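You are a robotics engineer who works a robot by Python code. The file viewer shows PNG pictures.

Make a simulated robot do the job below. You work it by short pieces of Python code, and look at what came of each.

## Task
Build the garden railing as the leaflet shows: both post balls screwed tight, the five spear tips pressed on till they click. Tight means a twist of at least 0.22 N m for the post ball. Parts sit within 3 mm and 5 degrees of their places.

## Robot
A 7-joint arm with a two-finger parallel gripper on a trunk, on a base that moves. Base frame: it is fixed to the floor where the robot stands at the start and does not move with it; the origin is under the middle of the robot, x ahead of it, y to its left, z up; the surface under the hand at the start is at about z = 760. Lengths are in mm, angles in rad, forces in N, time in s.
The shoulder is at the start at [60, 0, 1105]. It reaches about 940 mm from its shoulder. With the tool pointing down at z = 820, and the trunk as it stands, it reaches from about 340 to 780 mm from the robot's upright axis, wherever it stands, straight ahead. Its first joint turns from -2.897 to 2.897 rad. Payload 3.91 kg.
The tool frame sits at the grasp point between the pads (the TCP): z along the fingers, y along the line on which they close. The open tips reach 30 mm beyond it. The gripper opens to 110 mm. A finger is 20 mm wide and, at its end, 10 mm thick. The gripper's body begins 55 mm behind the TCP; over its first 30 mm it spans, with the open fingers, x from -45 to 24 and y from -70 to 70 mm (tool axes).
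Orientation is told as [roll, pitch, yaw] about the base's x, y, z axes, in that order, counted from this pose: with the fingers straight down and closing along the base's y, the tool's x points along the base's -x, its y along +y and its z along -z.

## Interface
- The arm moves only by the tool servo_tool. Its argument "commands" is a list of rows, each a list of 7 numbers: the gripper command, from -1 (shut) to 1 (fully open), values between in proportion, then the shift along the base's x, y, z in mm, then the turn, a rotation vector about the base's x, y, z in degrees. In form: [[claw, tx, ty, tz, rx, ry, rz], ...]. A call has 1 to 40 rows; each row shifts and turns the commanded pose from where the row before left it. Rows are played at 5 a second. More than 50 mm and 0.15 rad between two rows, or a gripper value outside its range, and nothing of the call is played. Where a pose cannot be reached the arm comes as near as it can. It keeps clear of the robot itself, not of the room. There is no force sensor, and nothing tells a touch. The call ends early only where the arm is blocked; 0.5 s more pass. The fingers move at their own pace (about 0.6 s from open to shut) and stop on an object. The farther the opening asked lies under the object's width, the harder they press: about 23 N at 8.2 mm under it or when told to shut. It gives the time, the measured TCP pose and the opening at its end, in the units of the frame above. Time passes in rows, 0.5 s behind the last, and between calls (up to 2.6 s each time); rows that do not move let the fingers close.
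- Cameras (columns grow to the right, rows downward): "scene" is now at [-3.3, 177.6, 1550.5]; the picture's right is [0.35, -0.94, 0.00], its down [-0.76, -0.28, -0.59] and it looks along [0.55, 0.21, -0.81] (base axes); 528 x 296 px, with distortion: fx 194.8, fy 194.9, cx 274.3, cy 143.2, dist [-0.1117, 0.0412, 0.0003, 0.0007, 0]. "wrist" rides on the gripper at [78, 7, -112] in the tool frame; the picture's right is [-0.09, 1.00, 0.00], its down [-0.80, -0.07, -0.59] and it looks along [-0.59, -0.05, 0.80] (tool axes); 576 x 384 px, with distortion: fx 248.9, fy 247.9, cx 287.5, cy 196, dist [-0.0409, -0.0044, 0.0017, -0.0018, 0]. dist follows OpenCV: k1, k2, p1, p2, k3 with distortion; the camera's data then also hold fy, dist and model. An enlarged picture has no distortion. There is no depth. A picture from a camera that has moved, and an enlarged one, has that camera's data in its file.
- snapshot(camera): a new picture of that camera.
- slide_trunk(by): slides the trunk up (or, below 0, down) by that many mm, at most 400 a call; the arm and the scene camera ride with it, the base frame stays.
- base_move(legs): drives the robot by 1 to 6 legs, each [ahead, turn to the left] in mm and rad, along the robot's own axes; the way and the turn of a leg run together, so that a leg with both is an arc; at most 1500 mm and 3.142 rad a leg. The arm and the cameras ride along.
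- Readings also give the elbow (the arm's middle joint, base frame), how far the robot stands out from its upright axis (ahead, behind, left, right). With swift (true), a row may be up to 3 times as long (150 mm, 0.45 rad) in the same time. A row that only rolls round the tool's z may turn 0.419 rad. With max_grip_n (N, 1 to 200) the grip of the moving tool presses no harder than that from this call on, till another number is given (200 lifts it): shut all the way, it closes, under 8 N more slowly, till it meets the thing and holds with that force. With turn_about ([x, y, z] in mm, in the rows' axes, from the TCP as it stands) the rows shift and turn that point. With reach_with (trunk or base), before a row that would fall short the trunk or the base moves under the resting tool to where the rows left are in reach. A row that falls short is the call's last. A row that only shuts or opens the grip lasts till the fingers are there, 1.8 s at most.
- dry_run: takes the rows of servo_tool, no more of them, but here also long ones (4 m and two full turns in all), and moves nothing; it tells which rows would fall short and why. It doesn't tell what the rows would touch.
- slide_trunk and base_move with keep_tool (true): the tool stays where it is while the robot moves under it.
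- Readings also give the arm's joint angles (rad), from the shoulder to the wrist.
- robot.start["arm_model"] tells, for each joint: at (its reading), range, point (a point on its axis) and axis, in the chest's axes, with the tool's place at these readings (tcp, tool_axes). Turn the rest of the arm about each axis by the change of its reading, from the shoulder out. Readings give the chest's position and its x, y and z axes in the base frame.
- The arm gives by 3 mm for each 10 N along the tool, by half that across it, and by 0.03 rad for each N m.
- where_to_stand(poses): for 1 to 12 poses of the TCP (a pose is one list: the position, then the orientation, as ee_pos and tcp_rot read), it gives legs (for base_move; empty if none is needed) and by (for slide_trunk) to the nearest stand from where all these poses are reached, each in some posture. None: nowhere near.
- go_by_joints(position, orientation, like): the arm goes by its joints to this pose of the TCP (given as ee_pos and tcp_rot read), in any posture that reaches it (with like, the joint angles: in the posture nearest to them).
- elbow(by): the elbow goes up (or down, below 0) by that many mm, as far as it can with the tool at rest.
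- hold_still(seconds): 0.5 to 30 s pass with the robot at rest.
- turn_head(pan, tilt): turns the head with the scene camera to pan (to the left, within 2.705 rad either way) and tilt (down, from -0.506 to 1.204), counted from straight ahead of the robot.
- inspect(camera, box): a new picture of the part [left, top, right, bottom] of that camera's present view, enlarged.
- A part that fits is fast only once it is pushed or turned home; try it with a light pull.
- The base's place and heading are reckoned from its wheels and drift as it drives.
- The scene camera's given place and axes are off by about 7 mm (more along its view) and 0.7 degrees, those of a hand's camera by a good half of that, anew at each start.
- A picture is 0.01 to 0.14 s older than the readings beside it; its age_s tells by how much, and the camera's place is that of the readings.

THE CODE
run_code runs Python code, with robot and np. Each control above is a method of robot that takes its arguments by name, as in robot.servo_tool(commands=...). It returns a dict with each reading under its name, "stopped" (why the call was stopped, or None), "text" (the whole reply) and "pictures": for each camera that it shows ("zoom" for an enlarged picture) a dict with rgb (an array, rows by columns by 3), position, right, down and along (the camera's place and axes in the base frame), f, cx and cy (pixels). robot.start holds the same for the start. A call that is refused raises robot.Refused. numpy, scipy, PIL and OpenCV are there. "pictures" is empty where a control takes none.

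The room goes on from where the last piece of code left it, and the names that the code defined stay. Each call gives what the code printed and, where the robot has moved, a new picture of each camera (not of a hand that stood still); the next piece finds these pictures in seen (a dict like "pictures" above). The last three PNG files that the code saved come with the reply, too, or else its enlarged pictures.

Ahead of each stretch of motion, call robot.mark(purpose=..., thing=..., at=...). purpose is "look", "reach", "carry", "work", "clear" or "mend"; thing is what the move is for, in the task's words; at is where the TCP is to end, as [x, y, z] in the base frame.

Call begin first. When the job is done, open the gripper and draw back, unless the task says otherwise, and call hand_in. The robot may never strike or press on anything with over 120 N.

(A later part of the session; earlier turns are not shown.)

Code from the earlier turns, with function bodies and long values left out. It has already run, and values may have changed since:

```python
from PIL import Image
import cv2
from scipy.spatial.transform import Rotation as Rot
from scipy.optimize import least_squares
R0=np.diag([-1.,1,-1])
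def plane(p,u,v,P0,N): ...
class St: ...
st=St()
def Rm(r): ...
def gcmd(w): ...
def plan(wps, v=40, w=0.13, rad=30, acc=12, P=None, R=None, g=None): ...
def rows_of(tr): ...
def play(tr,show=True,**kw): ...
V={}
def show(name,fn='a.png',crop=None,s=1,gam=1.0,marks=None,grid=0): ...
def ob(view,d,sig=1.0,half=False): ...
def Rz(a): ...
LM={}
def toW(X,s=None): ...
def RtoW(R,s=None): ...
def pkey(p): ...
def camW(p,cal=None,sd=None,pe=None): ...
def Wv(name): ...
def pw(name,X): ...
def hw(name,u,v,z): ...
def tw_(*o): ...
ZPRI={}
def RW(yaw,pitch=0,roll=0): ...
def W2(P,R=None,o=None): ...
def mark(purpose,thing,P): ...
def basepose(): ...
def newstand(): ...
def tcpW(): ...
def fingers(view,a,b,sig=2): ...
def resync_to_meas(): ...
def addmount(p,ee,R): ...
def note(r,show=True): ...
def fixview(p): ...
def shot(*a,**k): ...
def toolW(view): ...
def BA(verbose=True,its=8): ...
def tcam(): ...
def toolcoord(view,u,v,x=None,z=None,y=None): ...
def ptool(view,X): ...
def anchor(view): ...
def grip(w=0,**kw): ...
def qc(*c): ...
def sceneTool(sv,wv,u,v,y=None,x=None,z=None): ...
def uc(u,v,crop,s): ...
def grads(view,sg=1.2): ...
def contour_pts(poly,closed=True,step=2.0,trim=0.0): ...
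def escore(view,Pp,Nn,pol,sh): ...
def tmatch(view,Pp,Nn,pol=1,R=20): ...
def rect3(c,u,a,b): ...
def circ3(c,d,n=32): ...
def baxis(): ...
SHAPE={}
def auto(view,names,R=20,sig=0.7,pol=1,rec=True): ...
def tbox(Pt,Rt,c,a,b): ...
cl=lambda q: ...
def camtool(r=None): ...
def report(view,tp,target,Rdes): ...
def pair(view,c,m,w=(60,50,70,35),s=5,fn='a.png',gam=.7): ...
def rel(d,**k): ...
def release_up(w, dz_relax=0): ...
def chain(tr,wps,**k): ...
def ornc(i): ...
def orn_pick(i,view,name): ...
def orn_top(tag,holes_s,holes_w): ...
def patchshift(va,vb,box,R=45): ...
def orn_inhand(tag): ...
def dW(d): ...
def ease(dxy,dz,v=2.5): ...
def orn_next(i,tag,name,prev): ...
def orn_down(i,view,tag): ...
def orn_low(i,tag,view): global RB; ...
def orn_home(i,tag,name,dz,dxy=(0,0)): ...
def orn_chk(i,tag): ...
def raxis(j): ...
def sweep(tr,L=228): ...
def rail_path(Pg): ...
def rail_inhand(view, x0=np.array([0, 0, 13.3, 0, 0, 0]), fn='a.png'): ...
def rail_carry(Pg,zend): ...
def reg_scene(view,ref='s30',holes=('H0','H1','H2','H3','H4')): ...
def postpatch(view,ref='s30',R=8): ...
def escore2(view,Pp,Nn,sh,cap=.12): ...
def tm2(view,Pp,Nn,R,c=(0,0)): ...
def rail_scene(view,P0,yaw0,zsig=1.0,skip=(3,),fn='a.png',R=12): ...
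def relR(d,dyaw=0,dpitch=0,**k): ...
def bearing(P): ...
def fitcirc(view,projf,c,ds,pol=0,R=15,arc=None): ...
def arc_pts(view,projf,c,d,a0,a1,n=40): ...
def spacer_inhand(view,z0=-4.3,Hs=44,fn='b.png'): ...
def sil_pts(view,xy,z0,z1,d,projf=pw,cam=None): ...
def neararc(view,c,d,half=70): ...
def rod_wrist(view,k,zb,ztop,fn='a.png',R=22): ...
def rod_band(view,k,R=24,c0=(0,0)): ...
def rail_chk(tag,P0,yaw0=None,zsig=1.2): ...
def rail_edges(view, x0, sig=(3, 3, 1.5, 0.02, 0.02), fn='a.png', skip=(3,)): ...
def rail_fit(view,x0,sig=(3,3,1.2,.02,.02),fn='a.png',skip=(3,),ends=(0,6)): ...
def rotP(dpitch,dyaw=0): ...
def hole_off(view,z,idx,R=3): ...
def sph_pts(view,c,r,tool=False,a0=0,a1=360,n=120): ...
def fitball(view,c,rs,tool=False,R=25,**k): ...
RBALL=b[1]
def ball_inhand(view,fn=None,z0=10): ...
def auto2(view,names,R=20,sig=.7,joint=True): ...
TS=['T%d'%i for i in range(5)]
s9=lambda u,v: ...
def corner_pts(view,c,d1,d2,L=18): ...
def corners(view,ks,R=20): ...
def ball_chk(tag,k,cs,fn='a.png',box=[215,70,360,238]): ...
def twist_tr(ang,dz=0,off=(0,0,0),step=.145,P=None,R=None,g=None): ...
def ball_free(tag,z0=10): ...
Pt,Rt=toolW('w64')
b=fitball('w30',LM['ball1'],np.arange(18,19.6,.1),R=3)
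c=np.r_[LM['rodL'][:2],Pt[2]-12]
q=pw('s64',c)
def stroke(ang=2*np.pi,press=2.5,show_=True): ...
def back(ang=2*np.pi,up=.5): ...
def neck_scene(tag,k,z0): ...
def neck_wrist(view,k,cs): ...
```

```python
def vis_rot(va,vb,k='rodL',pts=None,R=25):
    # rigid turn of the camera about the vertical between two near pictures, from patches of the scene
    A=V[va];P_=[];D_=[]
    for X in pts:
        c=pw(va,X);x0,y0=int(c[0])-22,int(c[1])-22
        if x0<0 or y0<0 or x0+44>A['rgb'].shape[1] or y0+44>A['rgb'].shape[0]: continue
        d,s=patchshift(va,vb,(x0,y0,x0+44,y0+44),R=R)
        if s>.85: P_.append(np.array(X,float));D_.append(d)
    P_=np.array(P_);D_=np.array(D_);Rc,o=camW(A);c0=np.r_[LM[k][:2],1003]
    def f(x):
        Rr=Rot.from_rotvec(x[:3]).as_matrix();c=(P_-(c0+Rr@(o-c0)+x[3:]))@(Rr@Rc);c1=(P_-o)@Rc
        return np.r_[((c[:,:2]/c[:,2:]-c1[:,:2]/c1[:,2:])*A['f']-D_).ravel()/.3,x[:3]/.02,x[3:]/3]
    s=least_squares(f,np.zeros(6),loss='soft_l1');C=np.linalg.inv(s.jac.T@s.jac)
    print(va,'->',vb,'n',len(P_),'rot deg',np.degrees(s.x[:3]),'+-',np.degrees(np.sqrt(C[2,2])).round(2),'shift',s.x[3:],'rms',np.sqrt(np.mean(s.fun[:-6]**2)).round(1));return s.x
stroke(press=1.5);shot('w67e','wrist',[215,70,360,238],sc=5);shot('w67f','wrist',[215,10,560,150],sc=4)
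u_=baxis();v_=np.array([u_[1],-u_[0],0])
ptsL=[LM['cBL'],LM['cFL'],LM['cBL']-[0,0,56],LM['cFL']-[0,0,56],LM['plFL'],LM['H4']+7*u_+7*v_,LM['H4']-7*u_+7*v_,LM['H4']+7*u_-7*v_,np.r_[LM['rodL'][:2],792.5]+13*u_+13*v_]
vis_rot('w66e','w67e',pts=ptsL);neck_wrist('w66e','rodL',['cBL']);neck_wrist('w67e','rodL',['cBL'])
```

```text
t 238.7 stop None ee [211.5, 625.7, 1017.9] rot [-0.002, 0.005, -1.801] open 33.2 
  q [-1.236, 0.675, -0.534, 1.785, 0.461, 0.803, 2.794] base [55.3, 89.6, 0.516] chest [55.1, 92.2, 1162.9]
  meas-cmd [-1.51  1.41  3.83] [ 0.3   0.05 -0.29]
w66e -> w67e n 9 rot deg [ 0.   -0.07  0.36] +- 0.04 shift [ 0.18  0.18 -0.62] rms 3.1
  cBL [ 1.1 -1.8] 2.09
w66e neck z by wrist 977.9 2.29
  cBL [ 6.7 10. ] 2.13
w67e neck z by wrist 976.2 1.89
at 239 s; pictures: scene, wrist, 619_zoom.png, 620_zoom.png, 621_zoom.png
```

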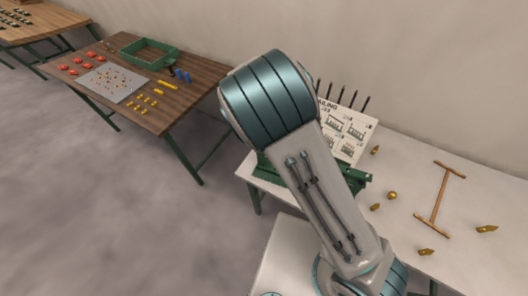

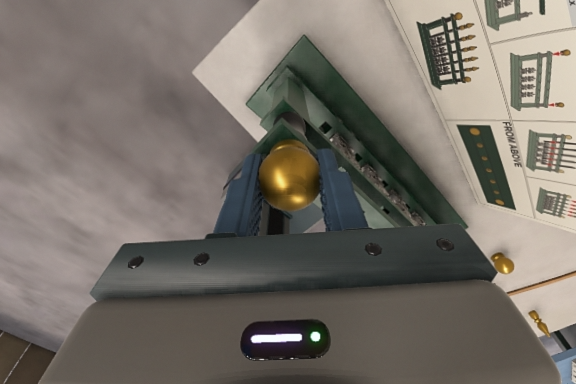

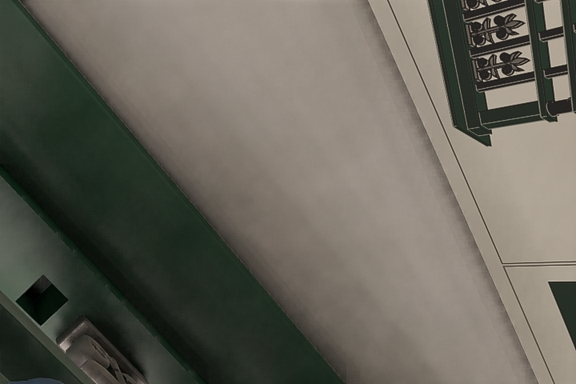

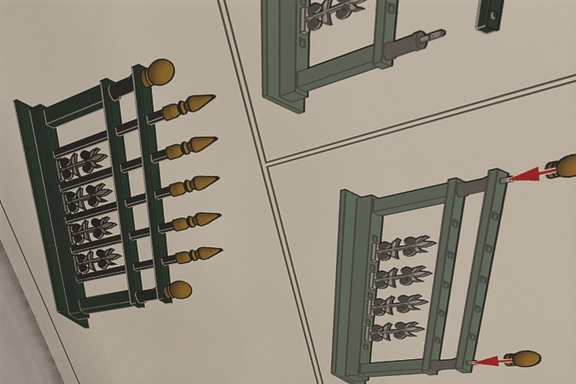

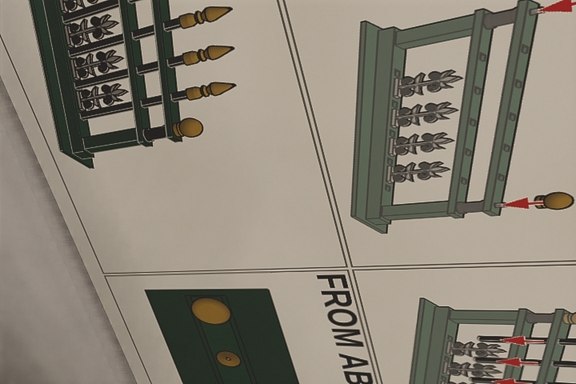

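```python
def leaf_pts(view,n=25):
    p=V[view];g=cv2.cvtColor(p['rgb'],cv2.COLOR_RGB2GRAY);A,B,C_=LM['lfBL'],LM['lfBR'],LM['lfTR'];N=np.cross(B-A,C_-A);N/=np.linalg.norm(N);e1=(A-B);e2=C_-B;out=[]
    for q in cv2.goodFeaturesToTrack(g,150,.03,45)[:,0]:
        X=plane(Wv(view),q[0],q[1],B,N);a=(X-B)@e1/(e1@e1);b=(X-B)@e2/(e2@e2)
        if .03<a<.97 and .03<b<.97 and (X-camW(p)[1])@camW(p)[0][:,2]>0: out.append(X)
    return out[:n]
basepts=[LM['plFL'],LM['plBL'],LM['H4']+7*u_+7*v_,LM['H4']-7*u_+7*v_,LM['H4']+7*u_-7*v_,np.r_[LM['rodL'][:2],792.5]+13*u_+13*v_]
play(twist_tr(-.14,0,step=.07))
shot('w68f','wrist',[215,10,560,150],sc=4)
lp=leaf_pts('w67f')
def vis_turn(va,vb,ang,k,pts):
    # turn achieved between two pictures for a commanded turn ang; patches are pre-warped by the expected turn
    A=V[va];Rc,o=camW(A);c0=np.r_[LM[k][:2],1003];Rp=Rz(ang);P_=[];U_=[]
    pr=lambda Rr,t,X:(lambda c:c[...,:2]/c[...,2:]*A['f']+[A['cx'],A['cy']])((np.array(X)-(c0+Rr@(o-c0)+t))@(Rr@Rc))
    for X in pts:
        X=np.array(X,float);nrm=np.array([0,0,1.]) if X[0]<560 else np.cross(LM['lfBR']-LM['lfBL'],LM['lfTR']-LM['lfBL']);nrm=nrm/np.linalg.norm(nrm);a=np.cross(nrm,[0,1,0.]);a/=np.linalg.norm(a);b=np.cross(nrm,a)
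        T3=X+np.array([0*a,5*a,5*b]);pa=pr(np.eye(3),0,T3);pb=pr(Rp,0,T3);Hh,Ww=A['rgb'].shape[:2]
        if min(pa[0].min(),pb[0].min())<50 or max(pa[0,0],pb[0,0])>Ww-50 or max(pa[0,1],pb[0,1])>Hh-50: continue
        M=cv2.getAffineTransform(np.float32(pa),np.float32(pb-pb[0]+22));t=cv2.warpAffine(A['rgb'],M,(45,45),flags=cv2.INTER_CUBIC).astype(np.float32)
        x0,y0=int(pb[0,0])-47,int(pb[0,1])-47;s=cv2.matchTemplate(V[vb]['rgb'][y0:y0+95,x0:x0+95].astype(np.float32),t,cv2.TM_CCOEFF_NORMED);j,i=np.unravel_index(s.argmax(),s.shape)
        if s.max()<.8 or not(0<i<s.shape[1]-1 and 0<j<s.shape[0]-1): continue
        q=lambda a,b,c:(a-c)/(2*(a-2*b+c));P_.append(X);U_.append([x0+22+i+q(*s[j,i-1:i+2]),y0+22+j+q(*s[j-1:j+2,i])])
    P_=np.array(P_);U_=np.array(U_);f=lambda x:np.r_[(pr(Rot.from_rotvec(x[:3]).as_matrix()@Rp,x[3:],P_)-U_).ravel()/.4,x[:3]/.02,x[3:]/2]
    s=least_squares(f,np.zeros(6),loss='cauchy');C=np.linalg.inv(s.jac.T@s.jac)
    print(va,'->',vb,'n',len(P_),'extra rot deg',np.degrees(s.x[:3]),'+-',np.degrees(np.sqrt(C[2,2])).round(2),'shift',s.x[3:],'med res',np.median(abs(s.fun[:-6])*.4).round(2));return s.x
vis_turn('w67f','w68f',-.14,'rodL',lp+basepts);show('w68f','a.png',s=.5)
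```

```text
t 239.4 stop None ee [211.4, 625.7, 1017.8] rot [-0.002, 0.006, -1.937] open 33.2 
  q [-1.29, 0.695, -0.611, 1.785, 0.525, 0.824, 2.882] base [55.3, 89.6, 0.516] chest [55.3, 92.3, 1162.3]
  meas-cmd [-1.61  1.41  3.73] [ 0.36 -0.02 -0.06]
w67f -> w68f n 20 extra rot deg [-0.13  0.09  0.4 ] +- 0.03 shift [-0.09  0.05 -0.02] med res 0.09
at 239 s; pictures: scene, wrist, a.png
```

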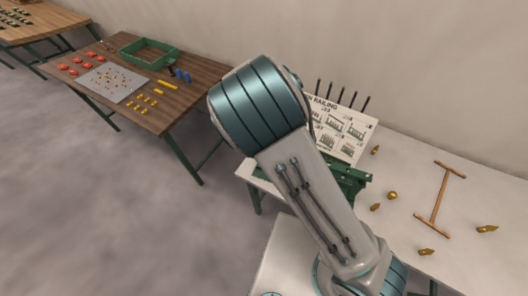

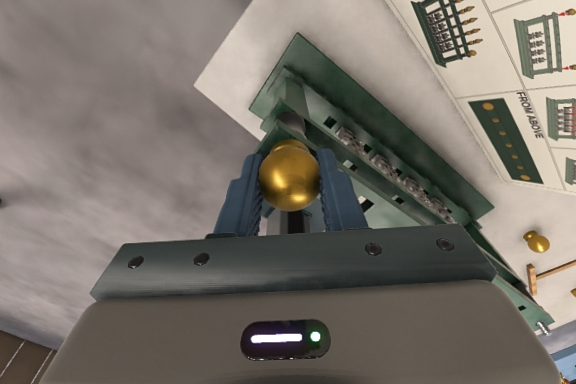

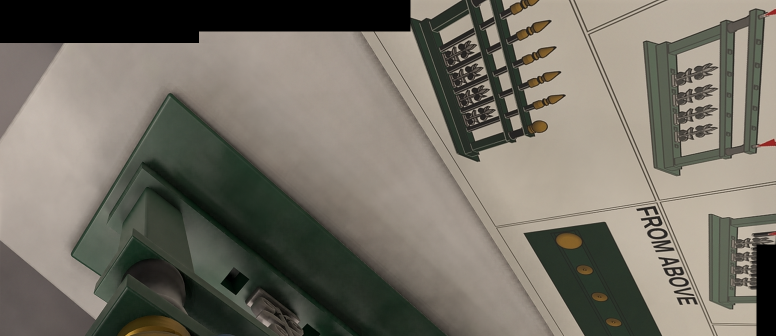

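```python
play(twist_tr(-.12,0,step=.06))
shot('w69f','wrist',[215,10,560,150],sc=4)
vis_turn('w68f','w69f',-.12,'rodL',leaf_pts('w68f')+basepts)
r=play([(st.P,st.R,gcmd(48)),(st.P,st.R,gcmd(48))])
shot('w70f','wrist',[215,10,560,150],sc=4)
x=vis_turn('w69f','w70f',0,'rodL',leaf_pts('w69f')+basepts);print('twist by spring-back',-x[2]/.03);show('w70f','a.png',s=.3)
```

```text
t 240.0 stop None ee [211.4, 625.8, 1017.8] rot [-0.003, 0.006, -2.047] open 33.2 
  q [-1.346, 0.723, -0.695, 1.785, 0.6, 0.85, 2.934] base [55.3, 89.6, 0.516] chest [55.1, 92.5, 1162.3]
  meas-cmd [-1.61  1.51  3.73] [ 0.38 -0.01  0.51]
w68f -> w69f n 13 extra rot deg [0.05 0.1  1.21] +- 0.04 shift [ 0.41 -0.09  0.09] med res 0.14
t 240.7 stop None ee [211.0, 625.6, 1016.8] rot [-0.001, 0.004, -2.061] open 48.4 
  q [-1.349, 0.726, -0.696, 1.784, 0.604, 0.852, 2.948] base [55.3, 89.6, 0.516] chest [55.1, 92.6, 1162.4]
  meas-cmd [-2.01  1.31  2.73] [ 0.23 -0.06 -0.29]
w69f -> w70f n 15 extra rot deg [ 0.21 -0.12 -0.06] +- 0.09 shift [-0.63 -0.52  0.39] med res 4.9
twist by spring-back 0.03549031039008852
at 241 s; pictures: scene, wrist, a.png
```

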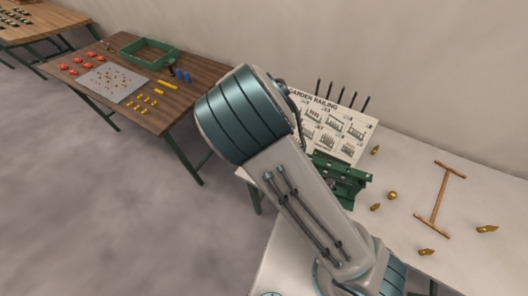

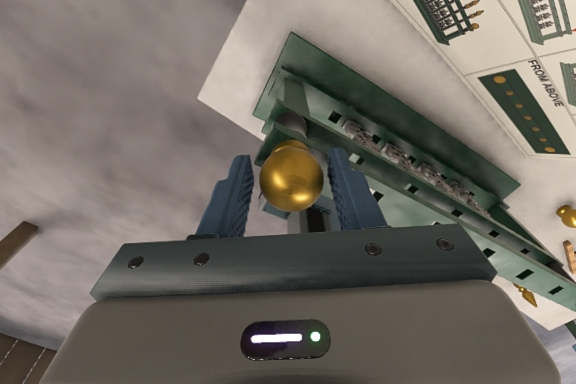

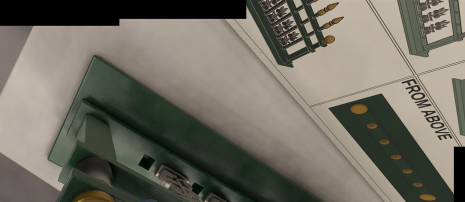

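```python
for va,vb,an in[('w68f','w69f',-.12),('w69f','w70f',-.014),('w68f','w70f',-.12)]:
    lp=leaf_pts(va)
    vis_turn(va,vb,an,'rodL',lp);vis_turn(va,vb,an,'rodL',lp+basepts)
a=show('w69f',None,s=.55);b=show('w70f',None,s=.55);Image.fromarray(np.vstack([a,b])).save('a.png')
shot('s70','scene',[230,140,400,215]);show('s70','b.png',marks=[pw('s70',LM[k]) for k in['plFL','plFR','rodR','T0','H0','lfBR','tipA','ball1']])
```

```text
w68f -> w69f n 7 extra rot deg [ 0.02 -0.01  1.14] +- 0.16 shift [0.01 0.39 0.07] med res 0.09
w68f -> w69f n 13 extra rot deg [0.05 0.1  1.21] +- 0.04 shift [ 0.41 -0.09  0.09] med res 0.14
w69f -> w70f n 17 extra rot deg [-0.02  0.02 -1.03] +- 0.03 shift [-0.22  0.87 -0.31] med res 0.11
w69f -> w70f n 23 extra rot deg [-0.    0.01 -1.02] +- 0.02 shift [-0.28  0.78 -0.28] med res 0.13
w68f -> w70f n 11 extra rot deg [ 0.01  0.04 -0.56] +- 0.04 shift [-0.32  0.83 -0.25] med res 0.05
w68f -> w70f n 17 extra rot deg [-0.01  0.04 -0.58] +- 0.03 shift [-0.28  0.94 -0.34] med res 0.09
at 241 s; pictures: a.png, b.png
```

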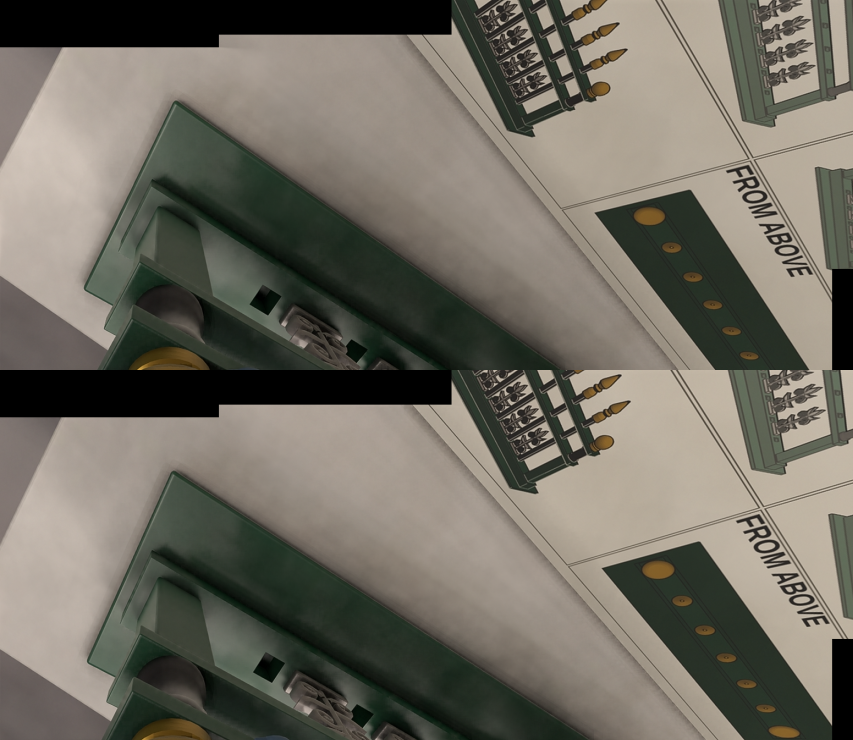

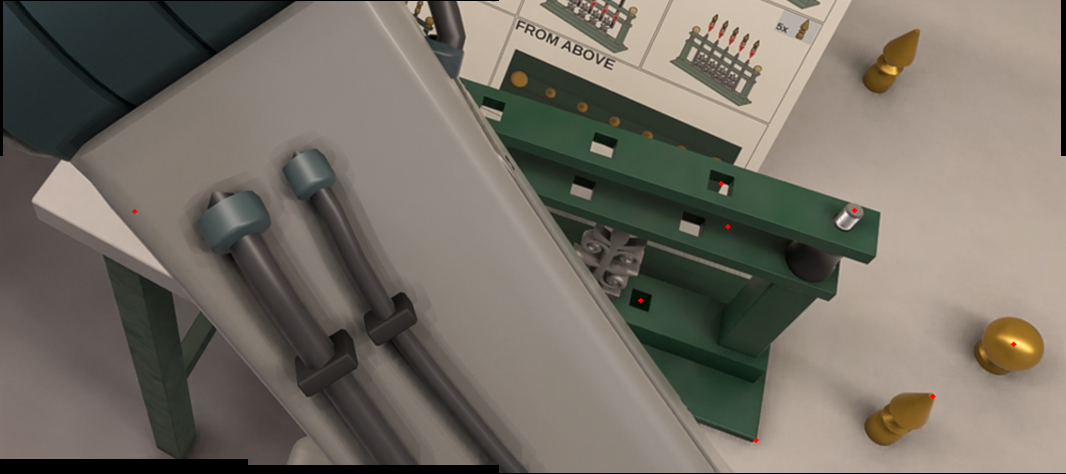

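```python
P0=toW(st.P);yw=np.degrees(Rot.from_matrix(RtoW(st.R)@R0.T).as_euler('xyz')[2]);print(yw)
mark('clear','post ball',P0+[0,0,80]);Pb=LM['ball1'];Rb=RW(50)
tr=plan([W2(P0+[0,0,75],RW(yw)),W2([490,250,1100],RW(-50)),W2([560,-20,1070],RW(20)),W2(Pb+[0,0,170],Rb,50),W2(Pb+[0,0,62],Rb)],rad=40,acc=15,w=.145);tr=chain(tr,[W2(Pb+[0,0,55],Rb)],v=4,acc=4)
tx=robot.dry_run(commands=rows_of(tr[:40]))['text'];print(len(tr),tx)
if 'every row' in tx:
    play(tr[:3],False);mark('reach','second post ball',Pb+[0,0,10]);play(tr[3:])
    shot('w71','wrist',[240,85,336,185]);b=fitball('w71',LM['ball1'],np.arange(18.4,19.3,.1),R=25);print(b[:3]);show('w71','a.png',marks=[b[3]],s=.5)
    shot('s71','scene',[240,120,390,205]);reg_scene('s71');print('top',hole_off('s71',976.5,range(5)),'lower',hole_off('s71',920.5,range(5)));show('s71','b.png')
```

```text
-138.90076492531136
32 every row is in reach
t 247.9 stop None ee [564.0, 126.5, 844.3] rot [-0.006, 0.003, 1.238] open 50.0 
  q [0.379, 0.897, -0.155, 1.96, 0.398, 0.311, -1.573] base [55.3, 89.6, 0.516] chest [54.5, 91.5, 1162.8]
  meas-cmd [-1.05 -1.9   3.53] [-0.27 -0.27 -0.17]
(np.float64(1.4724612374991186), np.float64(18.800000000000004), array([297.57, 401.76]))
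  H0 [-0.3  0.1] 1.09  H1 [-0.3  0.2] 1.01  H2 [-0.3  0.1] 1.03  H3 [-0.5  0.1] 1.03  H4 [-0.5  0.2] 1.05
top {0: (-0.93, 0.2), 1: (-1.02, 0.7), 2: (-0.86, 0.21), 3: (-0.92, 0.49), 4: (-1.06, 0.35)} lower {0: (-1.27, 0.6), 1: (-1.35, 0.68), 2: (-1.37, 0.43), 3: (-1.2, -0.12), 4: (-1.23, 0.26)}
at 248 s; pictures: scene, wrist, a.png, b.png
```

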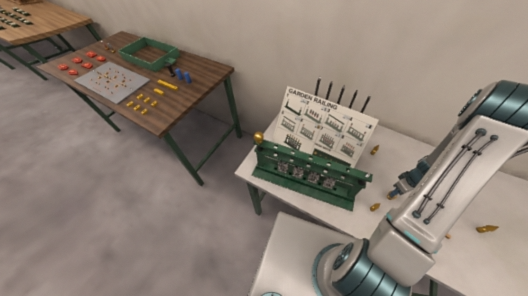

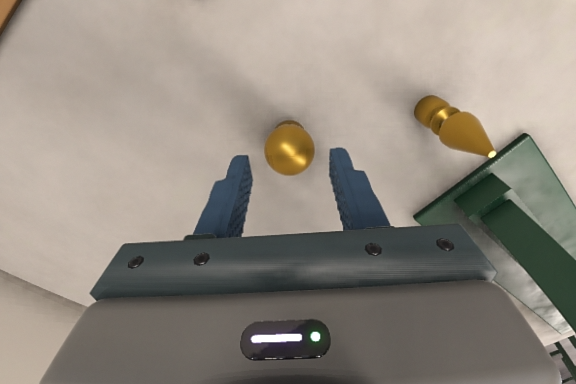

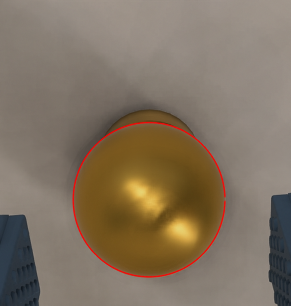

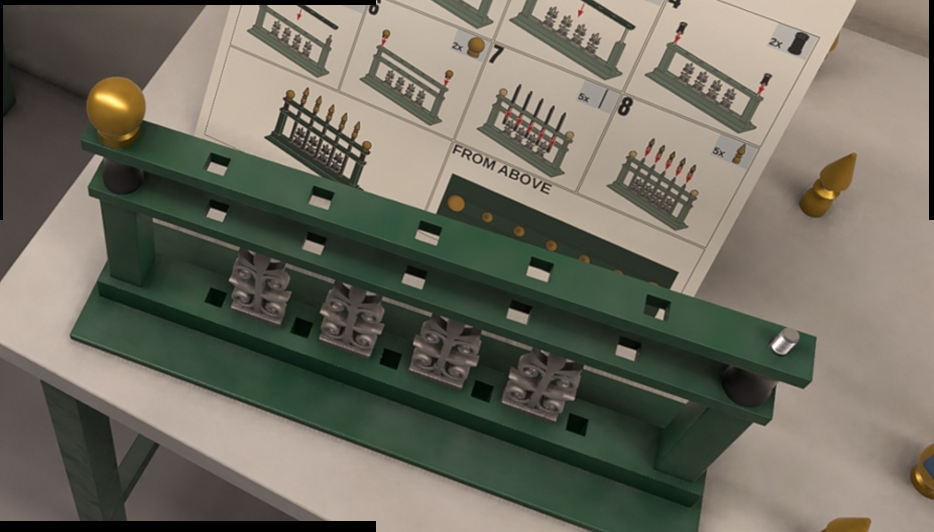

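```python
ob('w71',dict(ball1=b[2]),.7);BA(False);Pt,Rt=toolW('w71');print(Rt.T@(LM['ball1']-Pt),LM['ball1'],LM['rodR'],LM['T0'],np.degrees(Rot.from_matrix(Rt@Rb.T).as_rotvec()))
Rc=st.R.copy();anchor('w71');st.R=Rot.from_matrix([Rc,st.R]).mean().as_matrix()
Pg=LM['ball1']+[0,0,10]
tr=plan([W2(Pg+[0,0,6],Rb,48)],v=18,acc=8);tr=chain(tr,[W2(Pg,Rb,46)],v=3,acc=3);tr.append((tr[-1][0],tr[-1][1],-1.0));r=play(tr)
shot('w72','wrist',[240,120,336,238]);bc,bb=ball_inhand('w72');print(toolW('w72')[0])
bb=bb+[-1.6,0,3.0]
tgt=LM['rodR'];RS=RW(183);Pe=tgt-RS@bb;mark('carry','second post ball',tgt+[0,0,35])
tr=plan([W2(Pg+[0,0,20])],v=12,acc=6)
tr=chain(tr,[W2(Pg+[0,0,170],RW(80)),W2([535,10,1105],RW(150)),W2(Pe+[0,0,70],RS),W2(Pe+[0,0,52],RS)],rad=40,acc=14,w=.145)
tr=chain(tr,[W2(Pe+[0,0,45],RS)],v=4,acc=4)
tx=robot.dry_run(commands=rows_of(tr[:40]))['text'];print(len(tr),tx)
if 'every row' in tx and 31<r['opening']<38:
    play(tr);shot('w73','wrist',[190,10,400,238],sc=4.5);b=fitcirc('w73',pw,LM['rodR'],[8],-1,14);print(b);show('w73','a.png',marks=[b[2],pw('w73',cl(SHAPE['T0'](LM['T0'])))],s=.8)
```

```text
[-2.86 -0.51 58.13] [573.04 -84.54 785.73] [479.87  89.58 992.32] [469.46 159.06 976.71] [-0.19 -0.14 -0.23]
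t 250.0 stop None ee [565.3, 131.0, 795.9] rot [-0.004, 0.005, 1.238] open 34.1 
  q [0.401, 1.016, -0.117, 1.899, 0.4, 0.246, -1.567] base [55.3, 89.6, 0.516] chest [54.4, 91.5, 1162.8]
  meas-cmd [0.23 2.63 0.17] [-0.35 -0.12 -0.17]
ball centre [1.53 0.02 9.75] neck bottom [ 1.61  0.11 35.05] 1.87
[573.43 -83.62 795.26]
24 every row is in reach
t 255.1 stop None ee [415.0, 258.2, 1076.0] rot [-0.003, -0.004, -2.729] open 34.1 
  q [0.726, 0.183, 0.67, 2.33, -0.178, 0.677, -2.957] base [55.3, 89.6, 0.516] chest [54.6, 91.6, 1163.0]
  meas-cmd [-0.41  0.84  0.63] [ 0.06  0.28 -0.46]
(np.float64(1.3229983255723832), 8, array([466.78, 592.5 ]))
at 255 s; pictures: scene, wrist, a.png
```

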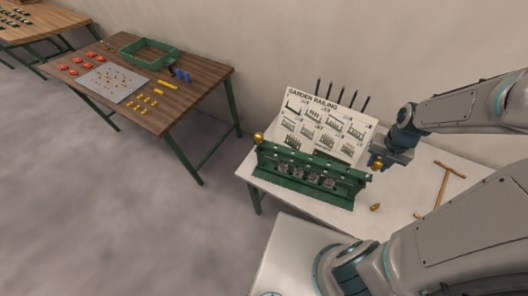

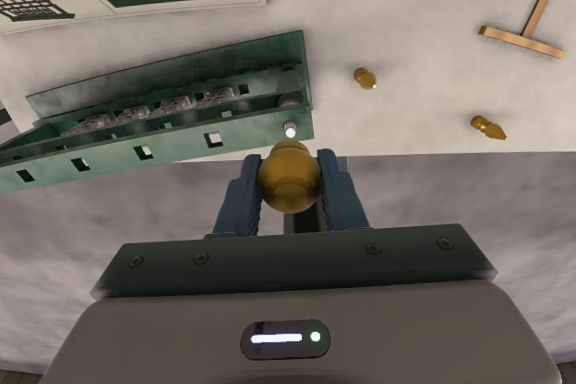

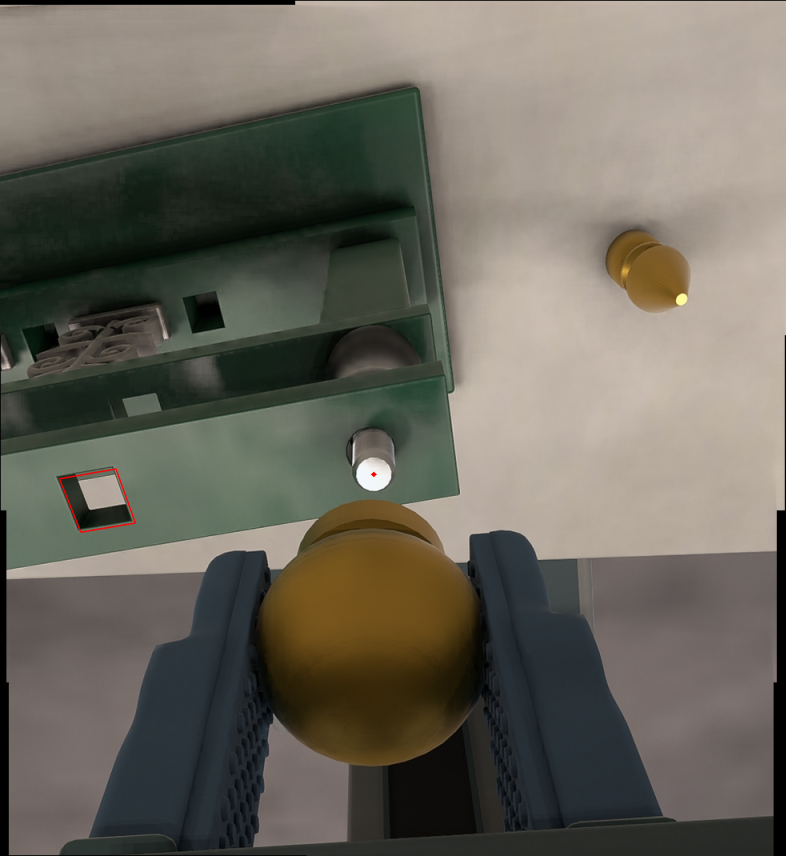

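```python
ob('w73',dict(rodR=b[2]),.5);BA(False);auto2('w73',['H0'],R=4);auto2('w73',['T0'],R=4)
s8=lambda u,v:((u+.5)/.8-.5,(v+.5)/.8-.5)
ob('w73',dict(tipA=s8(681,299)),1);shot('s73','scene',[335,140,423,215]);auto2('s73',['T0'],R=4,sig=.4);auto2('s73',['H0'],R=4,sig=.4);BA()
Pt,Rt=toolW('w73');bc,bb=ball_inhand('w73')
for z in(9,10,11,12,13):
    c=Pt+Rt@toolcoord('w73',*ptool('w73',bc),z=z);b_=fitball('s73',c,[18.2,18.7],R=4,a0=60,a1=300);print(z,(b_[2]-pw('s73',c)).round(1),b_[1])
for z in(1000,1002,1004,1006):
    c=np.r_[LM['rodL'][:2],z];b_=fitball('s71',c,np.arange(18,19.3,.2),R=6,a0=140,a1=400);print('left ball',z,(b_[2]-pw('s71',c)).round(1),round(b_[1],1))
c=np.r_[LM['rodL'][:2],1002];q=pw('s71',c);pair('s71',q,[sph_pts('s71',c,18.7)[0],pw('s71',cl(circ3(np.r_[c[:2],976.7],28)))],w=(45,40,45,65),s=5)
c=Pt+Rt@bc;q=pw('s73',c);pair('s73',q,[sph_pts('s73',c,18.7)[0],pw('s73',cl(Pt+circ3(bb,28)@Rt.T))],w=(70,45,45,70),s=4,fn='b.png')
```

```text
H0 [0.2 0.6] 2.69
  T0 [-3.5 -1.8] 2.41
  T0 [ 0.1 -0.1] 2.12
scene [-1.08  0.14 -0.09] [6.18 2.51 9.65] +- [0.06 0.07 0.06] [0.96 0.97 0.98]
wrist [-0.06  0.08 -0.12] [-1.76 -1.59 -0.88] +- [0.04 0.06 0.06] [0.27 0.26 0.5 ]
stand 10 [-1.25  0.55] 0.86 rms {'w66': 0.0, 'w67e': 0.1, 'w71': 0.0, 's71': 0.1, 'w73': 0.4, 's73': 0.0}
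big []
ball centre [2.36 0.11 7.75] neck bottom [ 2.47  0.2  33.05] 2.11
9 [-1.   1.9] 18.7
10 [0. 0.] 18.7
11 [ 1.1 -1.9] 18.7
12 [ 2.3 -3.7] 18.7
13 [ 4.3 -4.7] 18.7
left ball 1000 [-0.8 -4. ] 19.0
left ball 1002 [-0.6 -2. ] 19.0
left ball 1004 [-0.4 -0.4] 18.8
left ball 1006 [-0.2  1.6] 18.8
at 255 s; pictures: a.png, b.png
```

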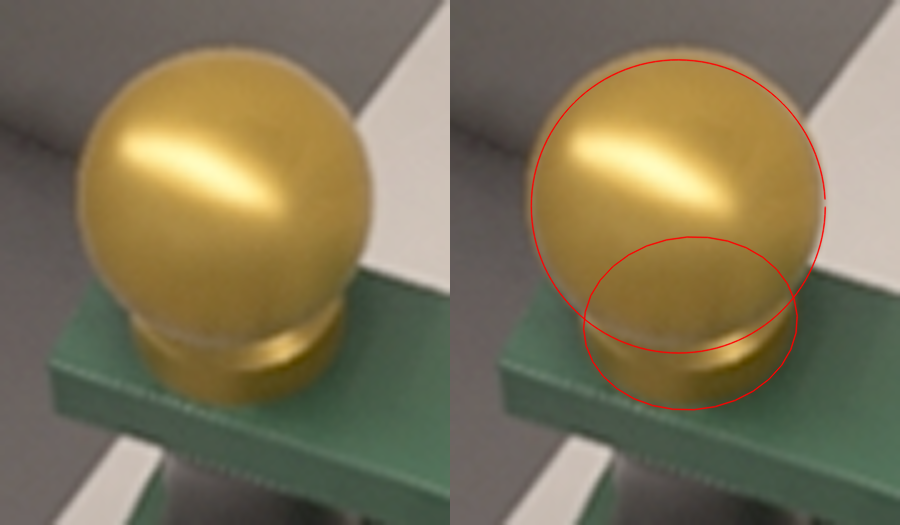

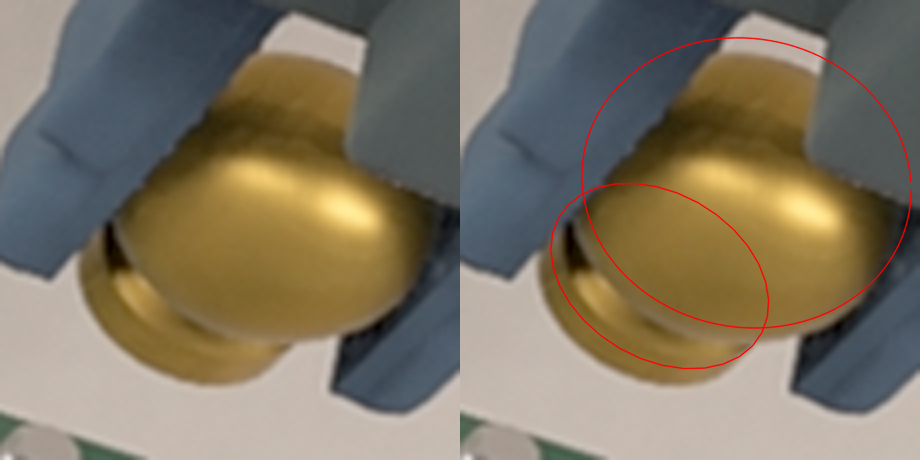

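```python
bc=toolcoord('w73',*ptool('w73',bc),z=10.);bb=bc+[0,0,26.3];print(bc)
Pt,Rt=toolW('w73');e=Pt+Rt@bb-LM['rodR'];print('neck-rod',e,np.degrees(Rot.from_matrix(Rt@RS.T).as_rotvec()))
for k,c in(('cBR',(445,376)),('cFR',(459,494))):
    X=hw('w73',*s8(*c),976.7);sg=1 if k[1]=='B' else -1
    Q,N=corner_pts('w73',X,u_,-sg*v_);sh,s=tm2('w73',Q,N,2);LM[k]=hw('w73',*(pw('w73',X)+sh),976.7);ob('w73',{k:pw('w73',LM[k])},.6);TS.append(k);ZPRI[k]=(976.5,2.);print(k,LM[k]-LM['rodR'])
p1=st.P+dW([-e[0]*.8,-e[1]*.8,-e[2]+9]);tr=plan([(p1,)],v=14,acc=6);tr=chain(tr,[(p1+[0,0,-6],)],v=3,acc=3);play(tr)
shot('w74','wrist',[170,70,360,200],sc=5);m=auto2('w74',['T0'],R=14)+corners('w74',['cBR'],R=14);BA(False,4);auto2('w74',['H0'],R=4);BA(False,4)
Pt,Rt=toolW('w74');print('neck-rod',Pt+Rt@bb-LM['rodR']);show('w74','a.png',marks=m,s=.7)
```

```text
[ 0.9   0.01 10.  ]
neck-rod [ 0.46  0.91 46.93] [ 0.08  0.17 -0.43]
cBR [ 16.71 -17.26 -15.59]
cFR [-12.61 -21.31 -15.59]
t 256.8 stop None ee [414.2, 258.9, 1030.3] rot [-0.003, -0.004, -2.729] open 34.1 
  q [0.642, 0.304, 0.599, 2.368, -0.325, 0.546, -2.817] base [55.3, 89.6, 0.516] chest [54.5, 91.6, 1163.0]
  meas-cmd [-1.13  2.35 -1.14] [ 0.06  0.28 -0.46]
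  T0 [-6.   5.6] 2.44
  cBR [-6.2  2.4] 2.18
  H0 [ 0.9 -0.1] 2.74
neck-rod [0.36 1.59 1.32]
at 257 s; pictures: scene, wrist, a.png
```

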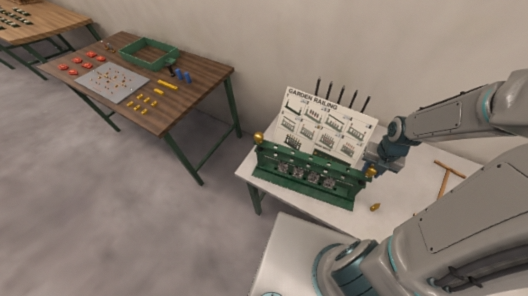

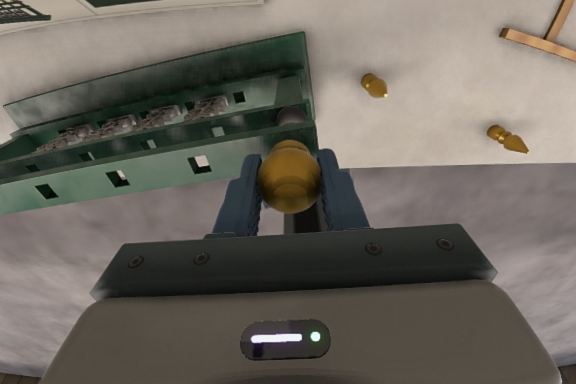

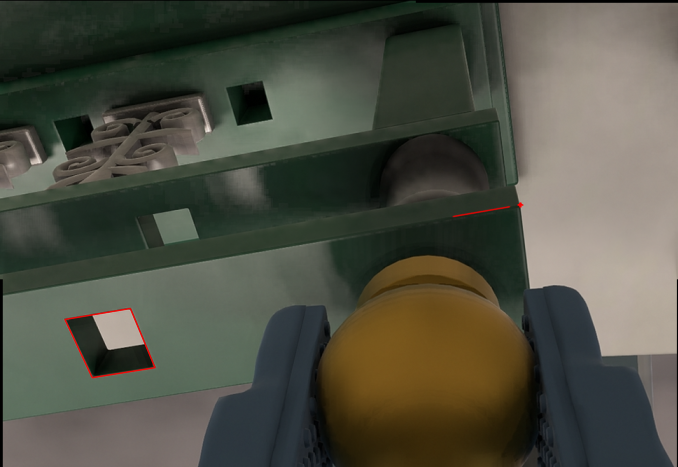

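```python
mark('work','second post ball',LM['rodR']+[0,0,20])
ease([-.3,-1.1],-12,v=2.5)
def chkR(tag):
    shot('w'+tag,'wrist',[170,70,360,238],sc=5);m=auto2('w'+tag,['T0'],R=16);BA(False,3);auto2('w'+tag,['H0'],R=4);corners('w'+tag,['cBR'],R=3);BA(False,4)
    Pt,Rt=toolW('w'+tag);b_=fitball('w'+tag,np.array([0,0,10.]),[RBALL],tool=True,R=30);c=toolcoord('w'+tag,*b_[2],z=10)
    zs=np.arange(974,990,.1);s=[escore2('w'+tag,*neararc('w'+tag,np.r_[LM['rodR'][:2],z],28,45),np.zeros((1,2)))[0] for z in zs]
    print('ball in hand',c,'tcp-rod',Pt-LM['rodR'],'true-cmd',Pt-toW(st.P),'neck z on axis',round(zs[np.argmax(s)],1));show('w'+tag,'a.png',s=.35)
chkR('75')
```

```text
t 258.6 stop None ee [414.8, 256.8, 1020.3] rot [-0.003, -0.002, -2.729] open 34.1 
  q [0.623, 0.33, 0.576, 2.375, -0.358, 0.517, -2.791] base [55.3, 89.6, 0.516] chest [54.1, 91.5, 1163.1]
  meas-cmd [-0.64  1.39  0.86] [ 0.11  0.17 -0.46]
  T0 [-8.7  2.8] 2.42
  H0 [-0.6  1.8] 2.75
  cBR [-0.8 -1.9] 2.22
ball in hand [ 1.7  0.1 10. ] tcp-rod [-0.98 -0.05 27.2 ] true-cmd [-0.22  1.69 -0.03] neck z on axis 982.5
at 259 s; pictures: scene, wrist, a.png
```

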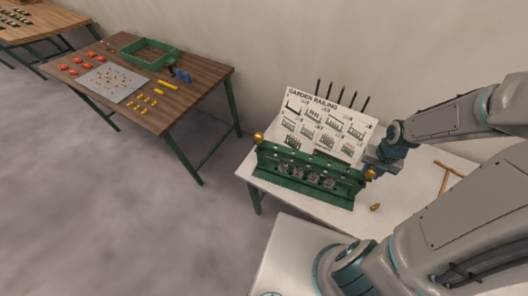

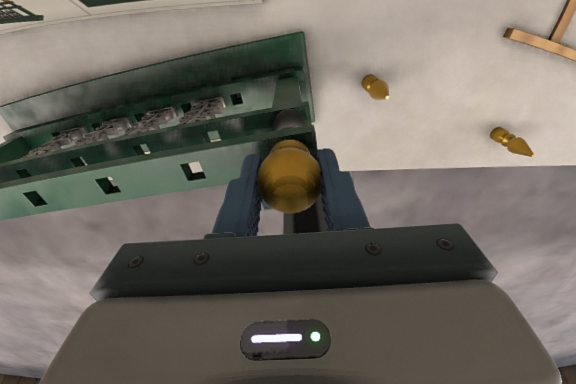

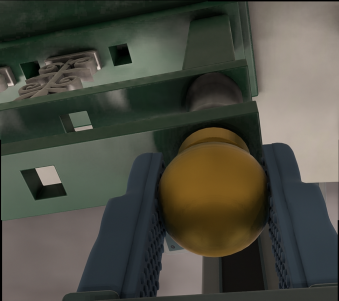

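```python
p1=st.P+[0,0,-1.8];tr=[(p1,st.R,-1.0)]+twist_tr(-5.8,-1.4,off=(1.0,0,0),P=p1,step=.1488)
tx=robot.dry_run(commands=rows_of(tr))['text'];print(len(tr),tx)
if 'every row' in tx:
    play(tr);P_,R_=st.P,st.R;C=P_+R_@np.array([1.0,0,0])
    tr=[(P_+[0,0,1.5],R_,gcmd(48)),(C+[0,0,1.5],R_,gcmd(48))]+twist_tr(5.8,0,step=.419,P=C+[0,0,1.5],R=R_,g=gcmd(48));play(tr)
    chkR('76')
```

```text
40 every row is in reach
t 267.2 stop None ee [414.5, 257.9, 1018.8] rot [-0.002, 0.001, -2.242] open 34.4 
  q [-0.621, 0.394, -0.822, 2.379, 0.565, 0.559, 2.11] base [55.3, 89.6, 0.515] chest [54.2, 91.1, 1163.0]
  meas-cmd [-1.24  2.86  2.56] [ 0.12  0.05 -0.25]
t 270.8 stop None ee [416.5, 259.5, 1019.9] rot [0.003, 0.006, -2.717] open 48.3 
  q [0.609, 0.33, 0.565, 2.377, -0.372, 0.508, -2.786] base [55.3, 89.6, 0.516] chest [54.5, 91.4, 1163.2]
  meas-cmd [0.14 3.68 2.16] [-0.02 -0.38  0.22]
  T0 [-6.3  2.4] 2.59
  H0 [ 0.9 -1.3] 2.84
  cBR [ 0.7 -4.3] 1.65
ball in hand [-0.2   1.18 10.  ] tcp-rod [ 1.49  0.67 27.53] true-cmd [1.27 2.42 1.96] neck z on axis 980.7
at 271 s; pictures: scene, wrist, a.png
```

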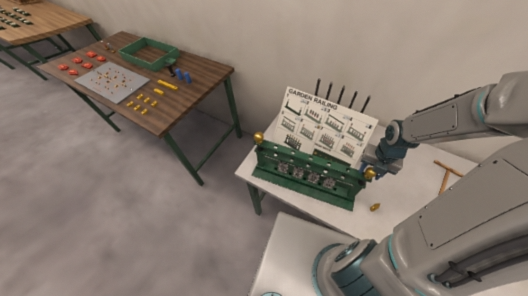

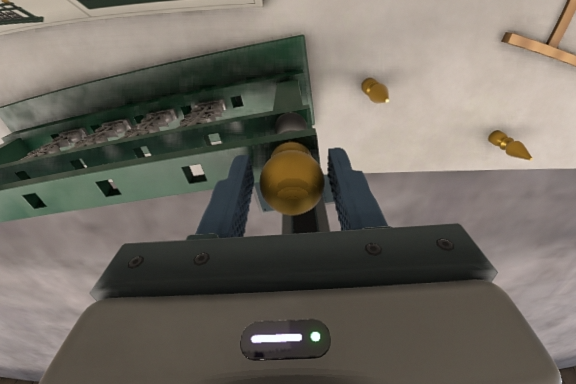

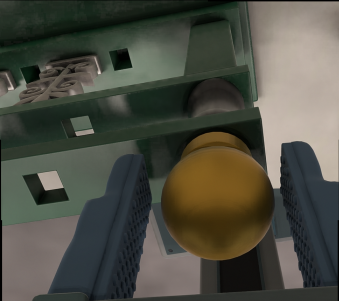

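```python
def stroke(ang=2*np.pi,press=2.0,dxy=(0,0),show_=True):
    p0=st.P+dW([dxy[0],dxy[1],0]);p=p0-[0,0,press];tr=([(p0,st.R,st.g)] if any(dxy) else [])+[(p0,st.R,-1.0),(p,st.R,-1.0)]+twist_tr(-ang,0,step=.419,P=p,g=-1.0);return play(tr,show_)
stroke(dxy=(-.8,-.6),press=2.3);back();chkR('77')
stroke(press=2.0);shot('w78e','wrist',[60,10,400,200],sc=4);back();chkR('78')
```

```text
t 275.0 stop None ee [415.1, 259.0, 1017.8] rot [0.002, 0.004, -2.719] open 34.2 
  q [-0.735, 0.457, -0.958, 2.379, 0.691, 0.597, 2.471] base [55.3, 89.6, 0.516] chest [54.2, 91.4, 1163.1]
  meas-cmd [-0.73  4.03  2.36] [-0.01 -0.26  0.11]
t 279.2 stop None ee [414.5, 260.1, 1018.2] rot [-0.002, 0.0, -2.717] open 48.7 
  q [0.611, 0.333, 0.567, 2.375, -0.363, 0.51, -2.794] base [55.3, 89.6, 0.516] chest [53.0, 91.6, 1162.0]
  meas-cmd [-1.33  5.13  2.26] [0.1  0.05 0.22]
  T0 [3.  7.3] 2.41
  H0 [-1.3 -0. ] 2.77
  cBR [0.7 0.2] 2.3
ball in hand [ 0.63  1.76 10.  ] tcp-rod [-0.    1.48 24.73] true-cmd [0.52 3.8  0.99] neck z on axis 979.7
t 283.3 stop None ee [416.4, 258.9, 1016.6] rot [0.003, 0.007, -2.724] open 34.5 
  q [-0.745, 0.469, -0.97, 2.379, 0.716, 0.6, 2.454] base [55.3, 89.6, 0.516] chest [54.1, 91.4, 1163.3]
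  meas-cmd [0.57 3.93 2.66] [ 0.01 -0.44 -0.18]
t 287.4 stop None ee [416.3, 258.7, 1014.8] rot [0.004, 0.002, -2.72] open 47.5 
  q [0.6, 0.339, 0.553, 2.379, -0.382, 0.501, -2.775] base [55.3, 89.6, 0.516] chest [54.3, 91.5, 1163.1]
  meas-cmd [0.47 3.73 0.36] [-0.16 -0.2   0.05]
  T0 [-3.3  2.7] 2.57
  H0 [ 0.1 -0.8] 2.8
  cBR [ 4.4 -1.8] 2.36
ball in hand [-0.52 -0.38 10.  ] tcp-rod [ 0.24 -0.66 22.82] true-cmd [0.75 1.66 0.57] neck z on axis 978.1
at 287 s; pictures: scene, wrist, a.png
```

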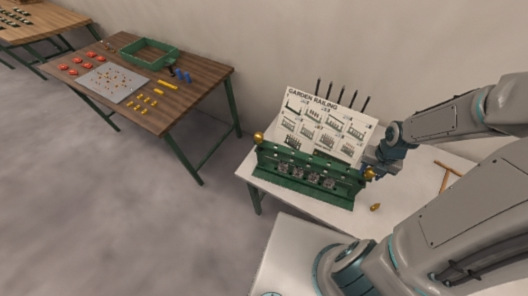

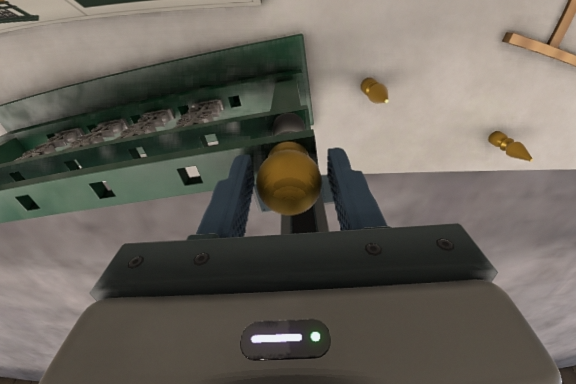

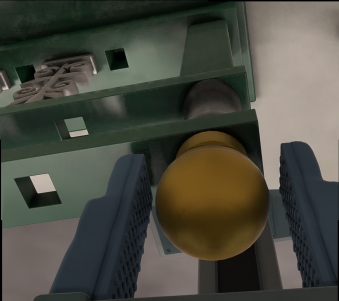

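```python
p=st.P-[0,0,2.0];tr=[(st.P,st.R,-1.0),(p,st.R,-1.0)]+twist_tr(-2*np.pi,0,step=.419,P=p,g=-1.0)
tr+=twist_tr(-.72,0,step=.12,P=p,R=tr[-1][1],g=-1.0)
tx=robot.dry_run(commands=rows_of(tr))['text'];print(len(tr),tx)
if 'every row' in tx:
    play(tr,max_grip_n=14)
    shot('w79e','wrist',[60,0,420,200],sc=4);show('w79e','a.png',s=.6)
```

```text
23 every row is in reach
t 293.0 stop None ee [414.8, 259.0, 1012.7] rot [0.001, 0.002, 2.845] open 34.8 
  q [-0.925, 0.672, -1.232, 2.379, 0.983, 0.782, 2.922] base [55.3, 89.6, 0.516] chest [54.3, 91.3, 1162.9]
  meas-cmd [-1.03  4.03  0.26] [-0.09 -0.09  0.16]
at 293 s; pictures: scene, wrist, a.png
```

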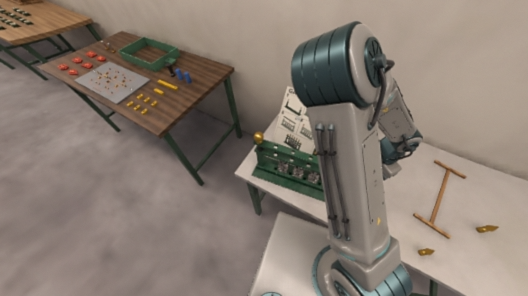

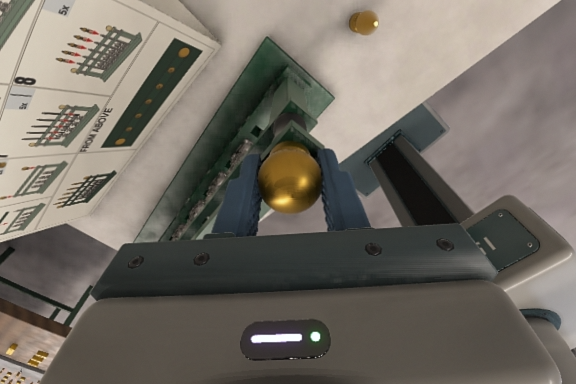

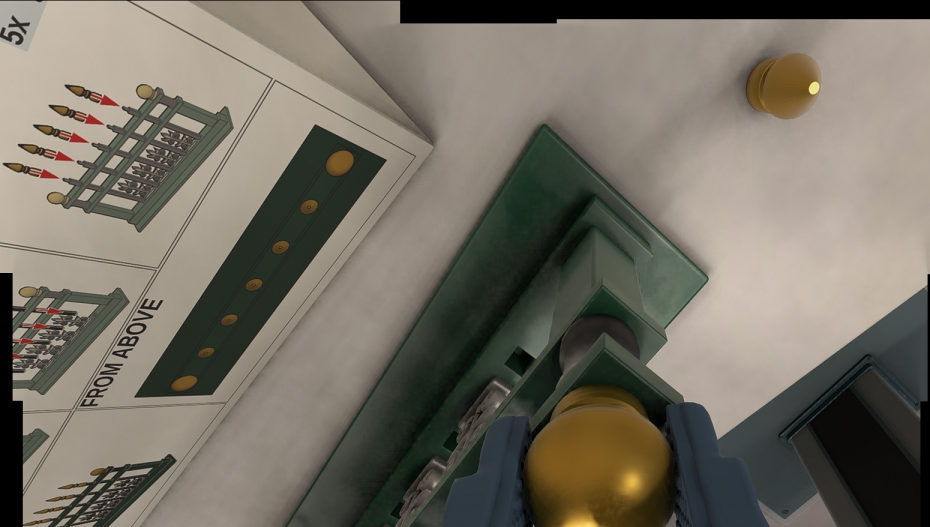

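```python
q0=st.r['joint angles']
r=play([(st.P,st.R,gcmd(48)),(st.P,st.R,gcmd(48))],max_grip_n=200)
shot('w80e','wrist',[60,0,420,200],sc=4);print('dq7',r['joint angles'][6]-q0[6])
baseptsR=[LM['plFR'],LM['plBR'],LM['H0']+7*u_+7*v_,LM['H0']-7*u_+7*v_,LM['cBR'],LM['cBR']-[0,0,56],LM['tipA']]
for an in(0,-.015):
    x=vis_turn('w79e','w80e',an,'rodR',leaf_pts('w79e')+baseptsR);print('twist by spring-back',-(x[2]+an)/.03)
corners('w80e',['cBR'],R=12);BA(False,3);zs=np.arange(972,985,.1);s=[escore2('w80e',*neararc('w80e',np.r_[LM['rodR'][:2],z],28,45),np.zeros((1,2)))[0] for z in zs];print('neck z',zs[np.argmax(s)]);show('w80e','a.png',s=.3)
```

```text
t 293.7 stop None ee [414.8, 259.2, 1012.7] rot [0.001, 0.002, 2.843] open 47.5 
  q [-0.923, 0.67, -1.23, 2.379, 0.983, 0.782, 2.922] base [55.3, 89.6, 0.516] chest [54.3, 91.4, 1162.9]
  meas-cmd [-1.03  4.23  0.26] [-0.09 -0.09  0.04]
dq7 0.0
w79e -> w80e n 25 extra rot deg [-0.07  0.14 -0.14] +- 0.01 shift [ 0.07  0.15 -0.08] med res 0.09
twist by spring-back 0.08269681237259403
w79e -> w80e n 25 extra rot deg [-0.07  0.14  0.72] +- 0.01 shift [ 0.04  0.13 -0.08] med res 0.09
twist by spring-back 0.08209497242532682
  cBR [-0.9 10.1] 2.14
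neck z 975.9000000000009
at 294 s; pictures: scene, wrist, a.png
```

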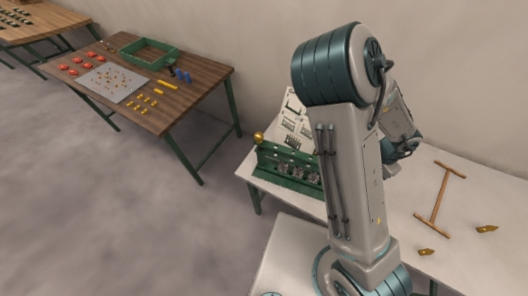

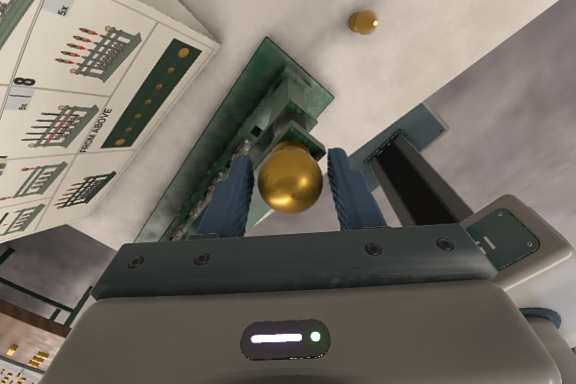

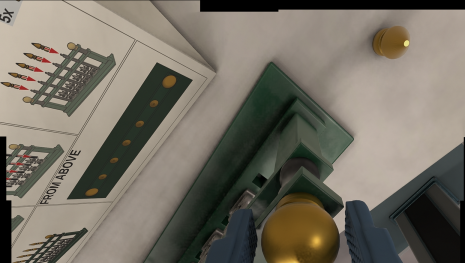

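```python
play(twist_tr(1.67,0,step=.419));grip(0)
shot('w81','wrist',[0,0,400,190],sc=3)
prev='w81';tot=0
def step_turn(prev,tag,a=.13):
    play(twist_tr(-a,0,step=a/2+1e-6),False);shot(tag,'wrist',[0,0,400,190],sc=3)
    return vis_turn(prev,tag,-a,'rodR',leaf_pts(prev)+baseptsR)[2]
for i in range(3):
    tag='w82_%d'%i;d=step_turn(prev,tag);prev=tag;tot+=d;print('wind-up so far deg',np.degrees(tot).round(2),'N m',round(tot/.03,2),'q7',st.r['joint angles'][6],'yaw err',np.degrees(Rot.from_matrix(Rm(st.r)@st.R.T).as_rotvec()[2]).round(2))
    if tot/.03>.45: break
show(prev,'a.png',s=.4)
```

```text
t 295.1 stop None ee [416.4, 259.1, 1014.9] rot [0.005, 0.005, -1.772] open 47.5 
  q [-0.654, 0.424, -0.86, 2.379, 0.628, 0.56, 1.585] base [55.3, 89.6, 0.516] chest [54.3, 91.4, 1162.9]
  meas-cmd [0.57 4.13 2.46] [ 0.22 -0.34 -0.06]
grip: opening 33.0 t 295.6 None
w81 -> w82_0 n 6 extra rot deg [ 0.02 -0.06  1.3 ] +- 0.11 shift [-0.29  0.06 -0.21] med res 0.13
wind-up so far deg 1.3 N m 0.75 q7 1.679 yaw err 0.8
at 296 s; pictures: scene, wrist, a.png
```

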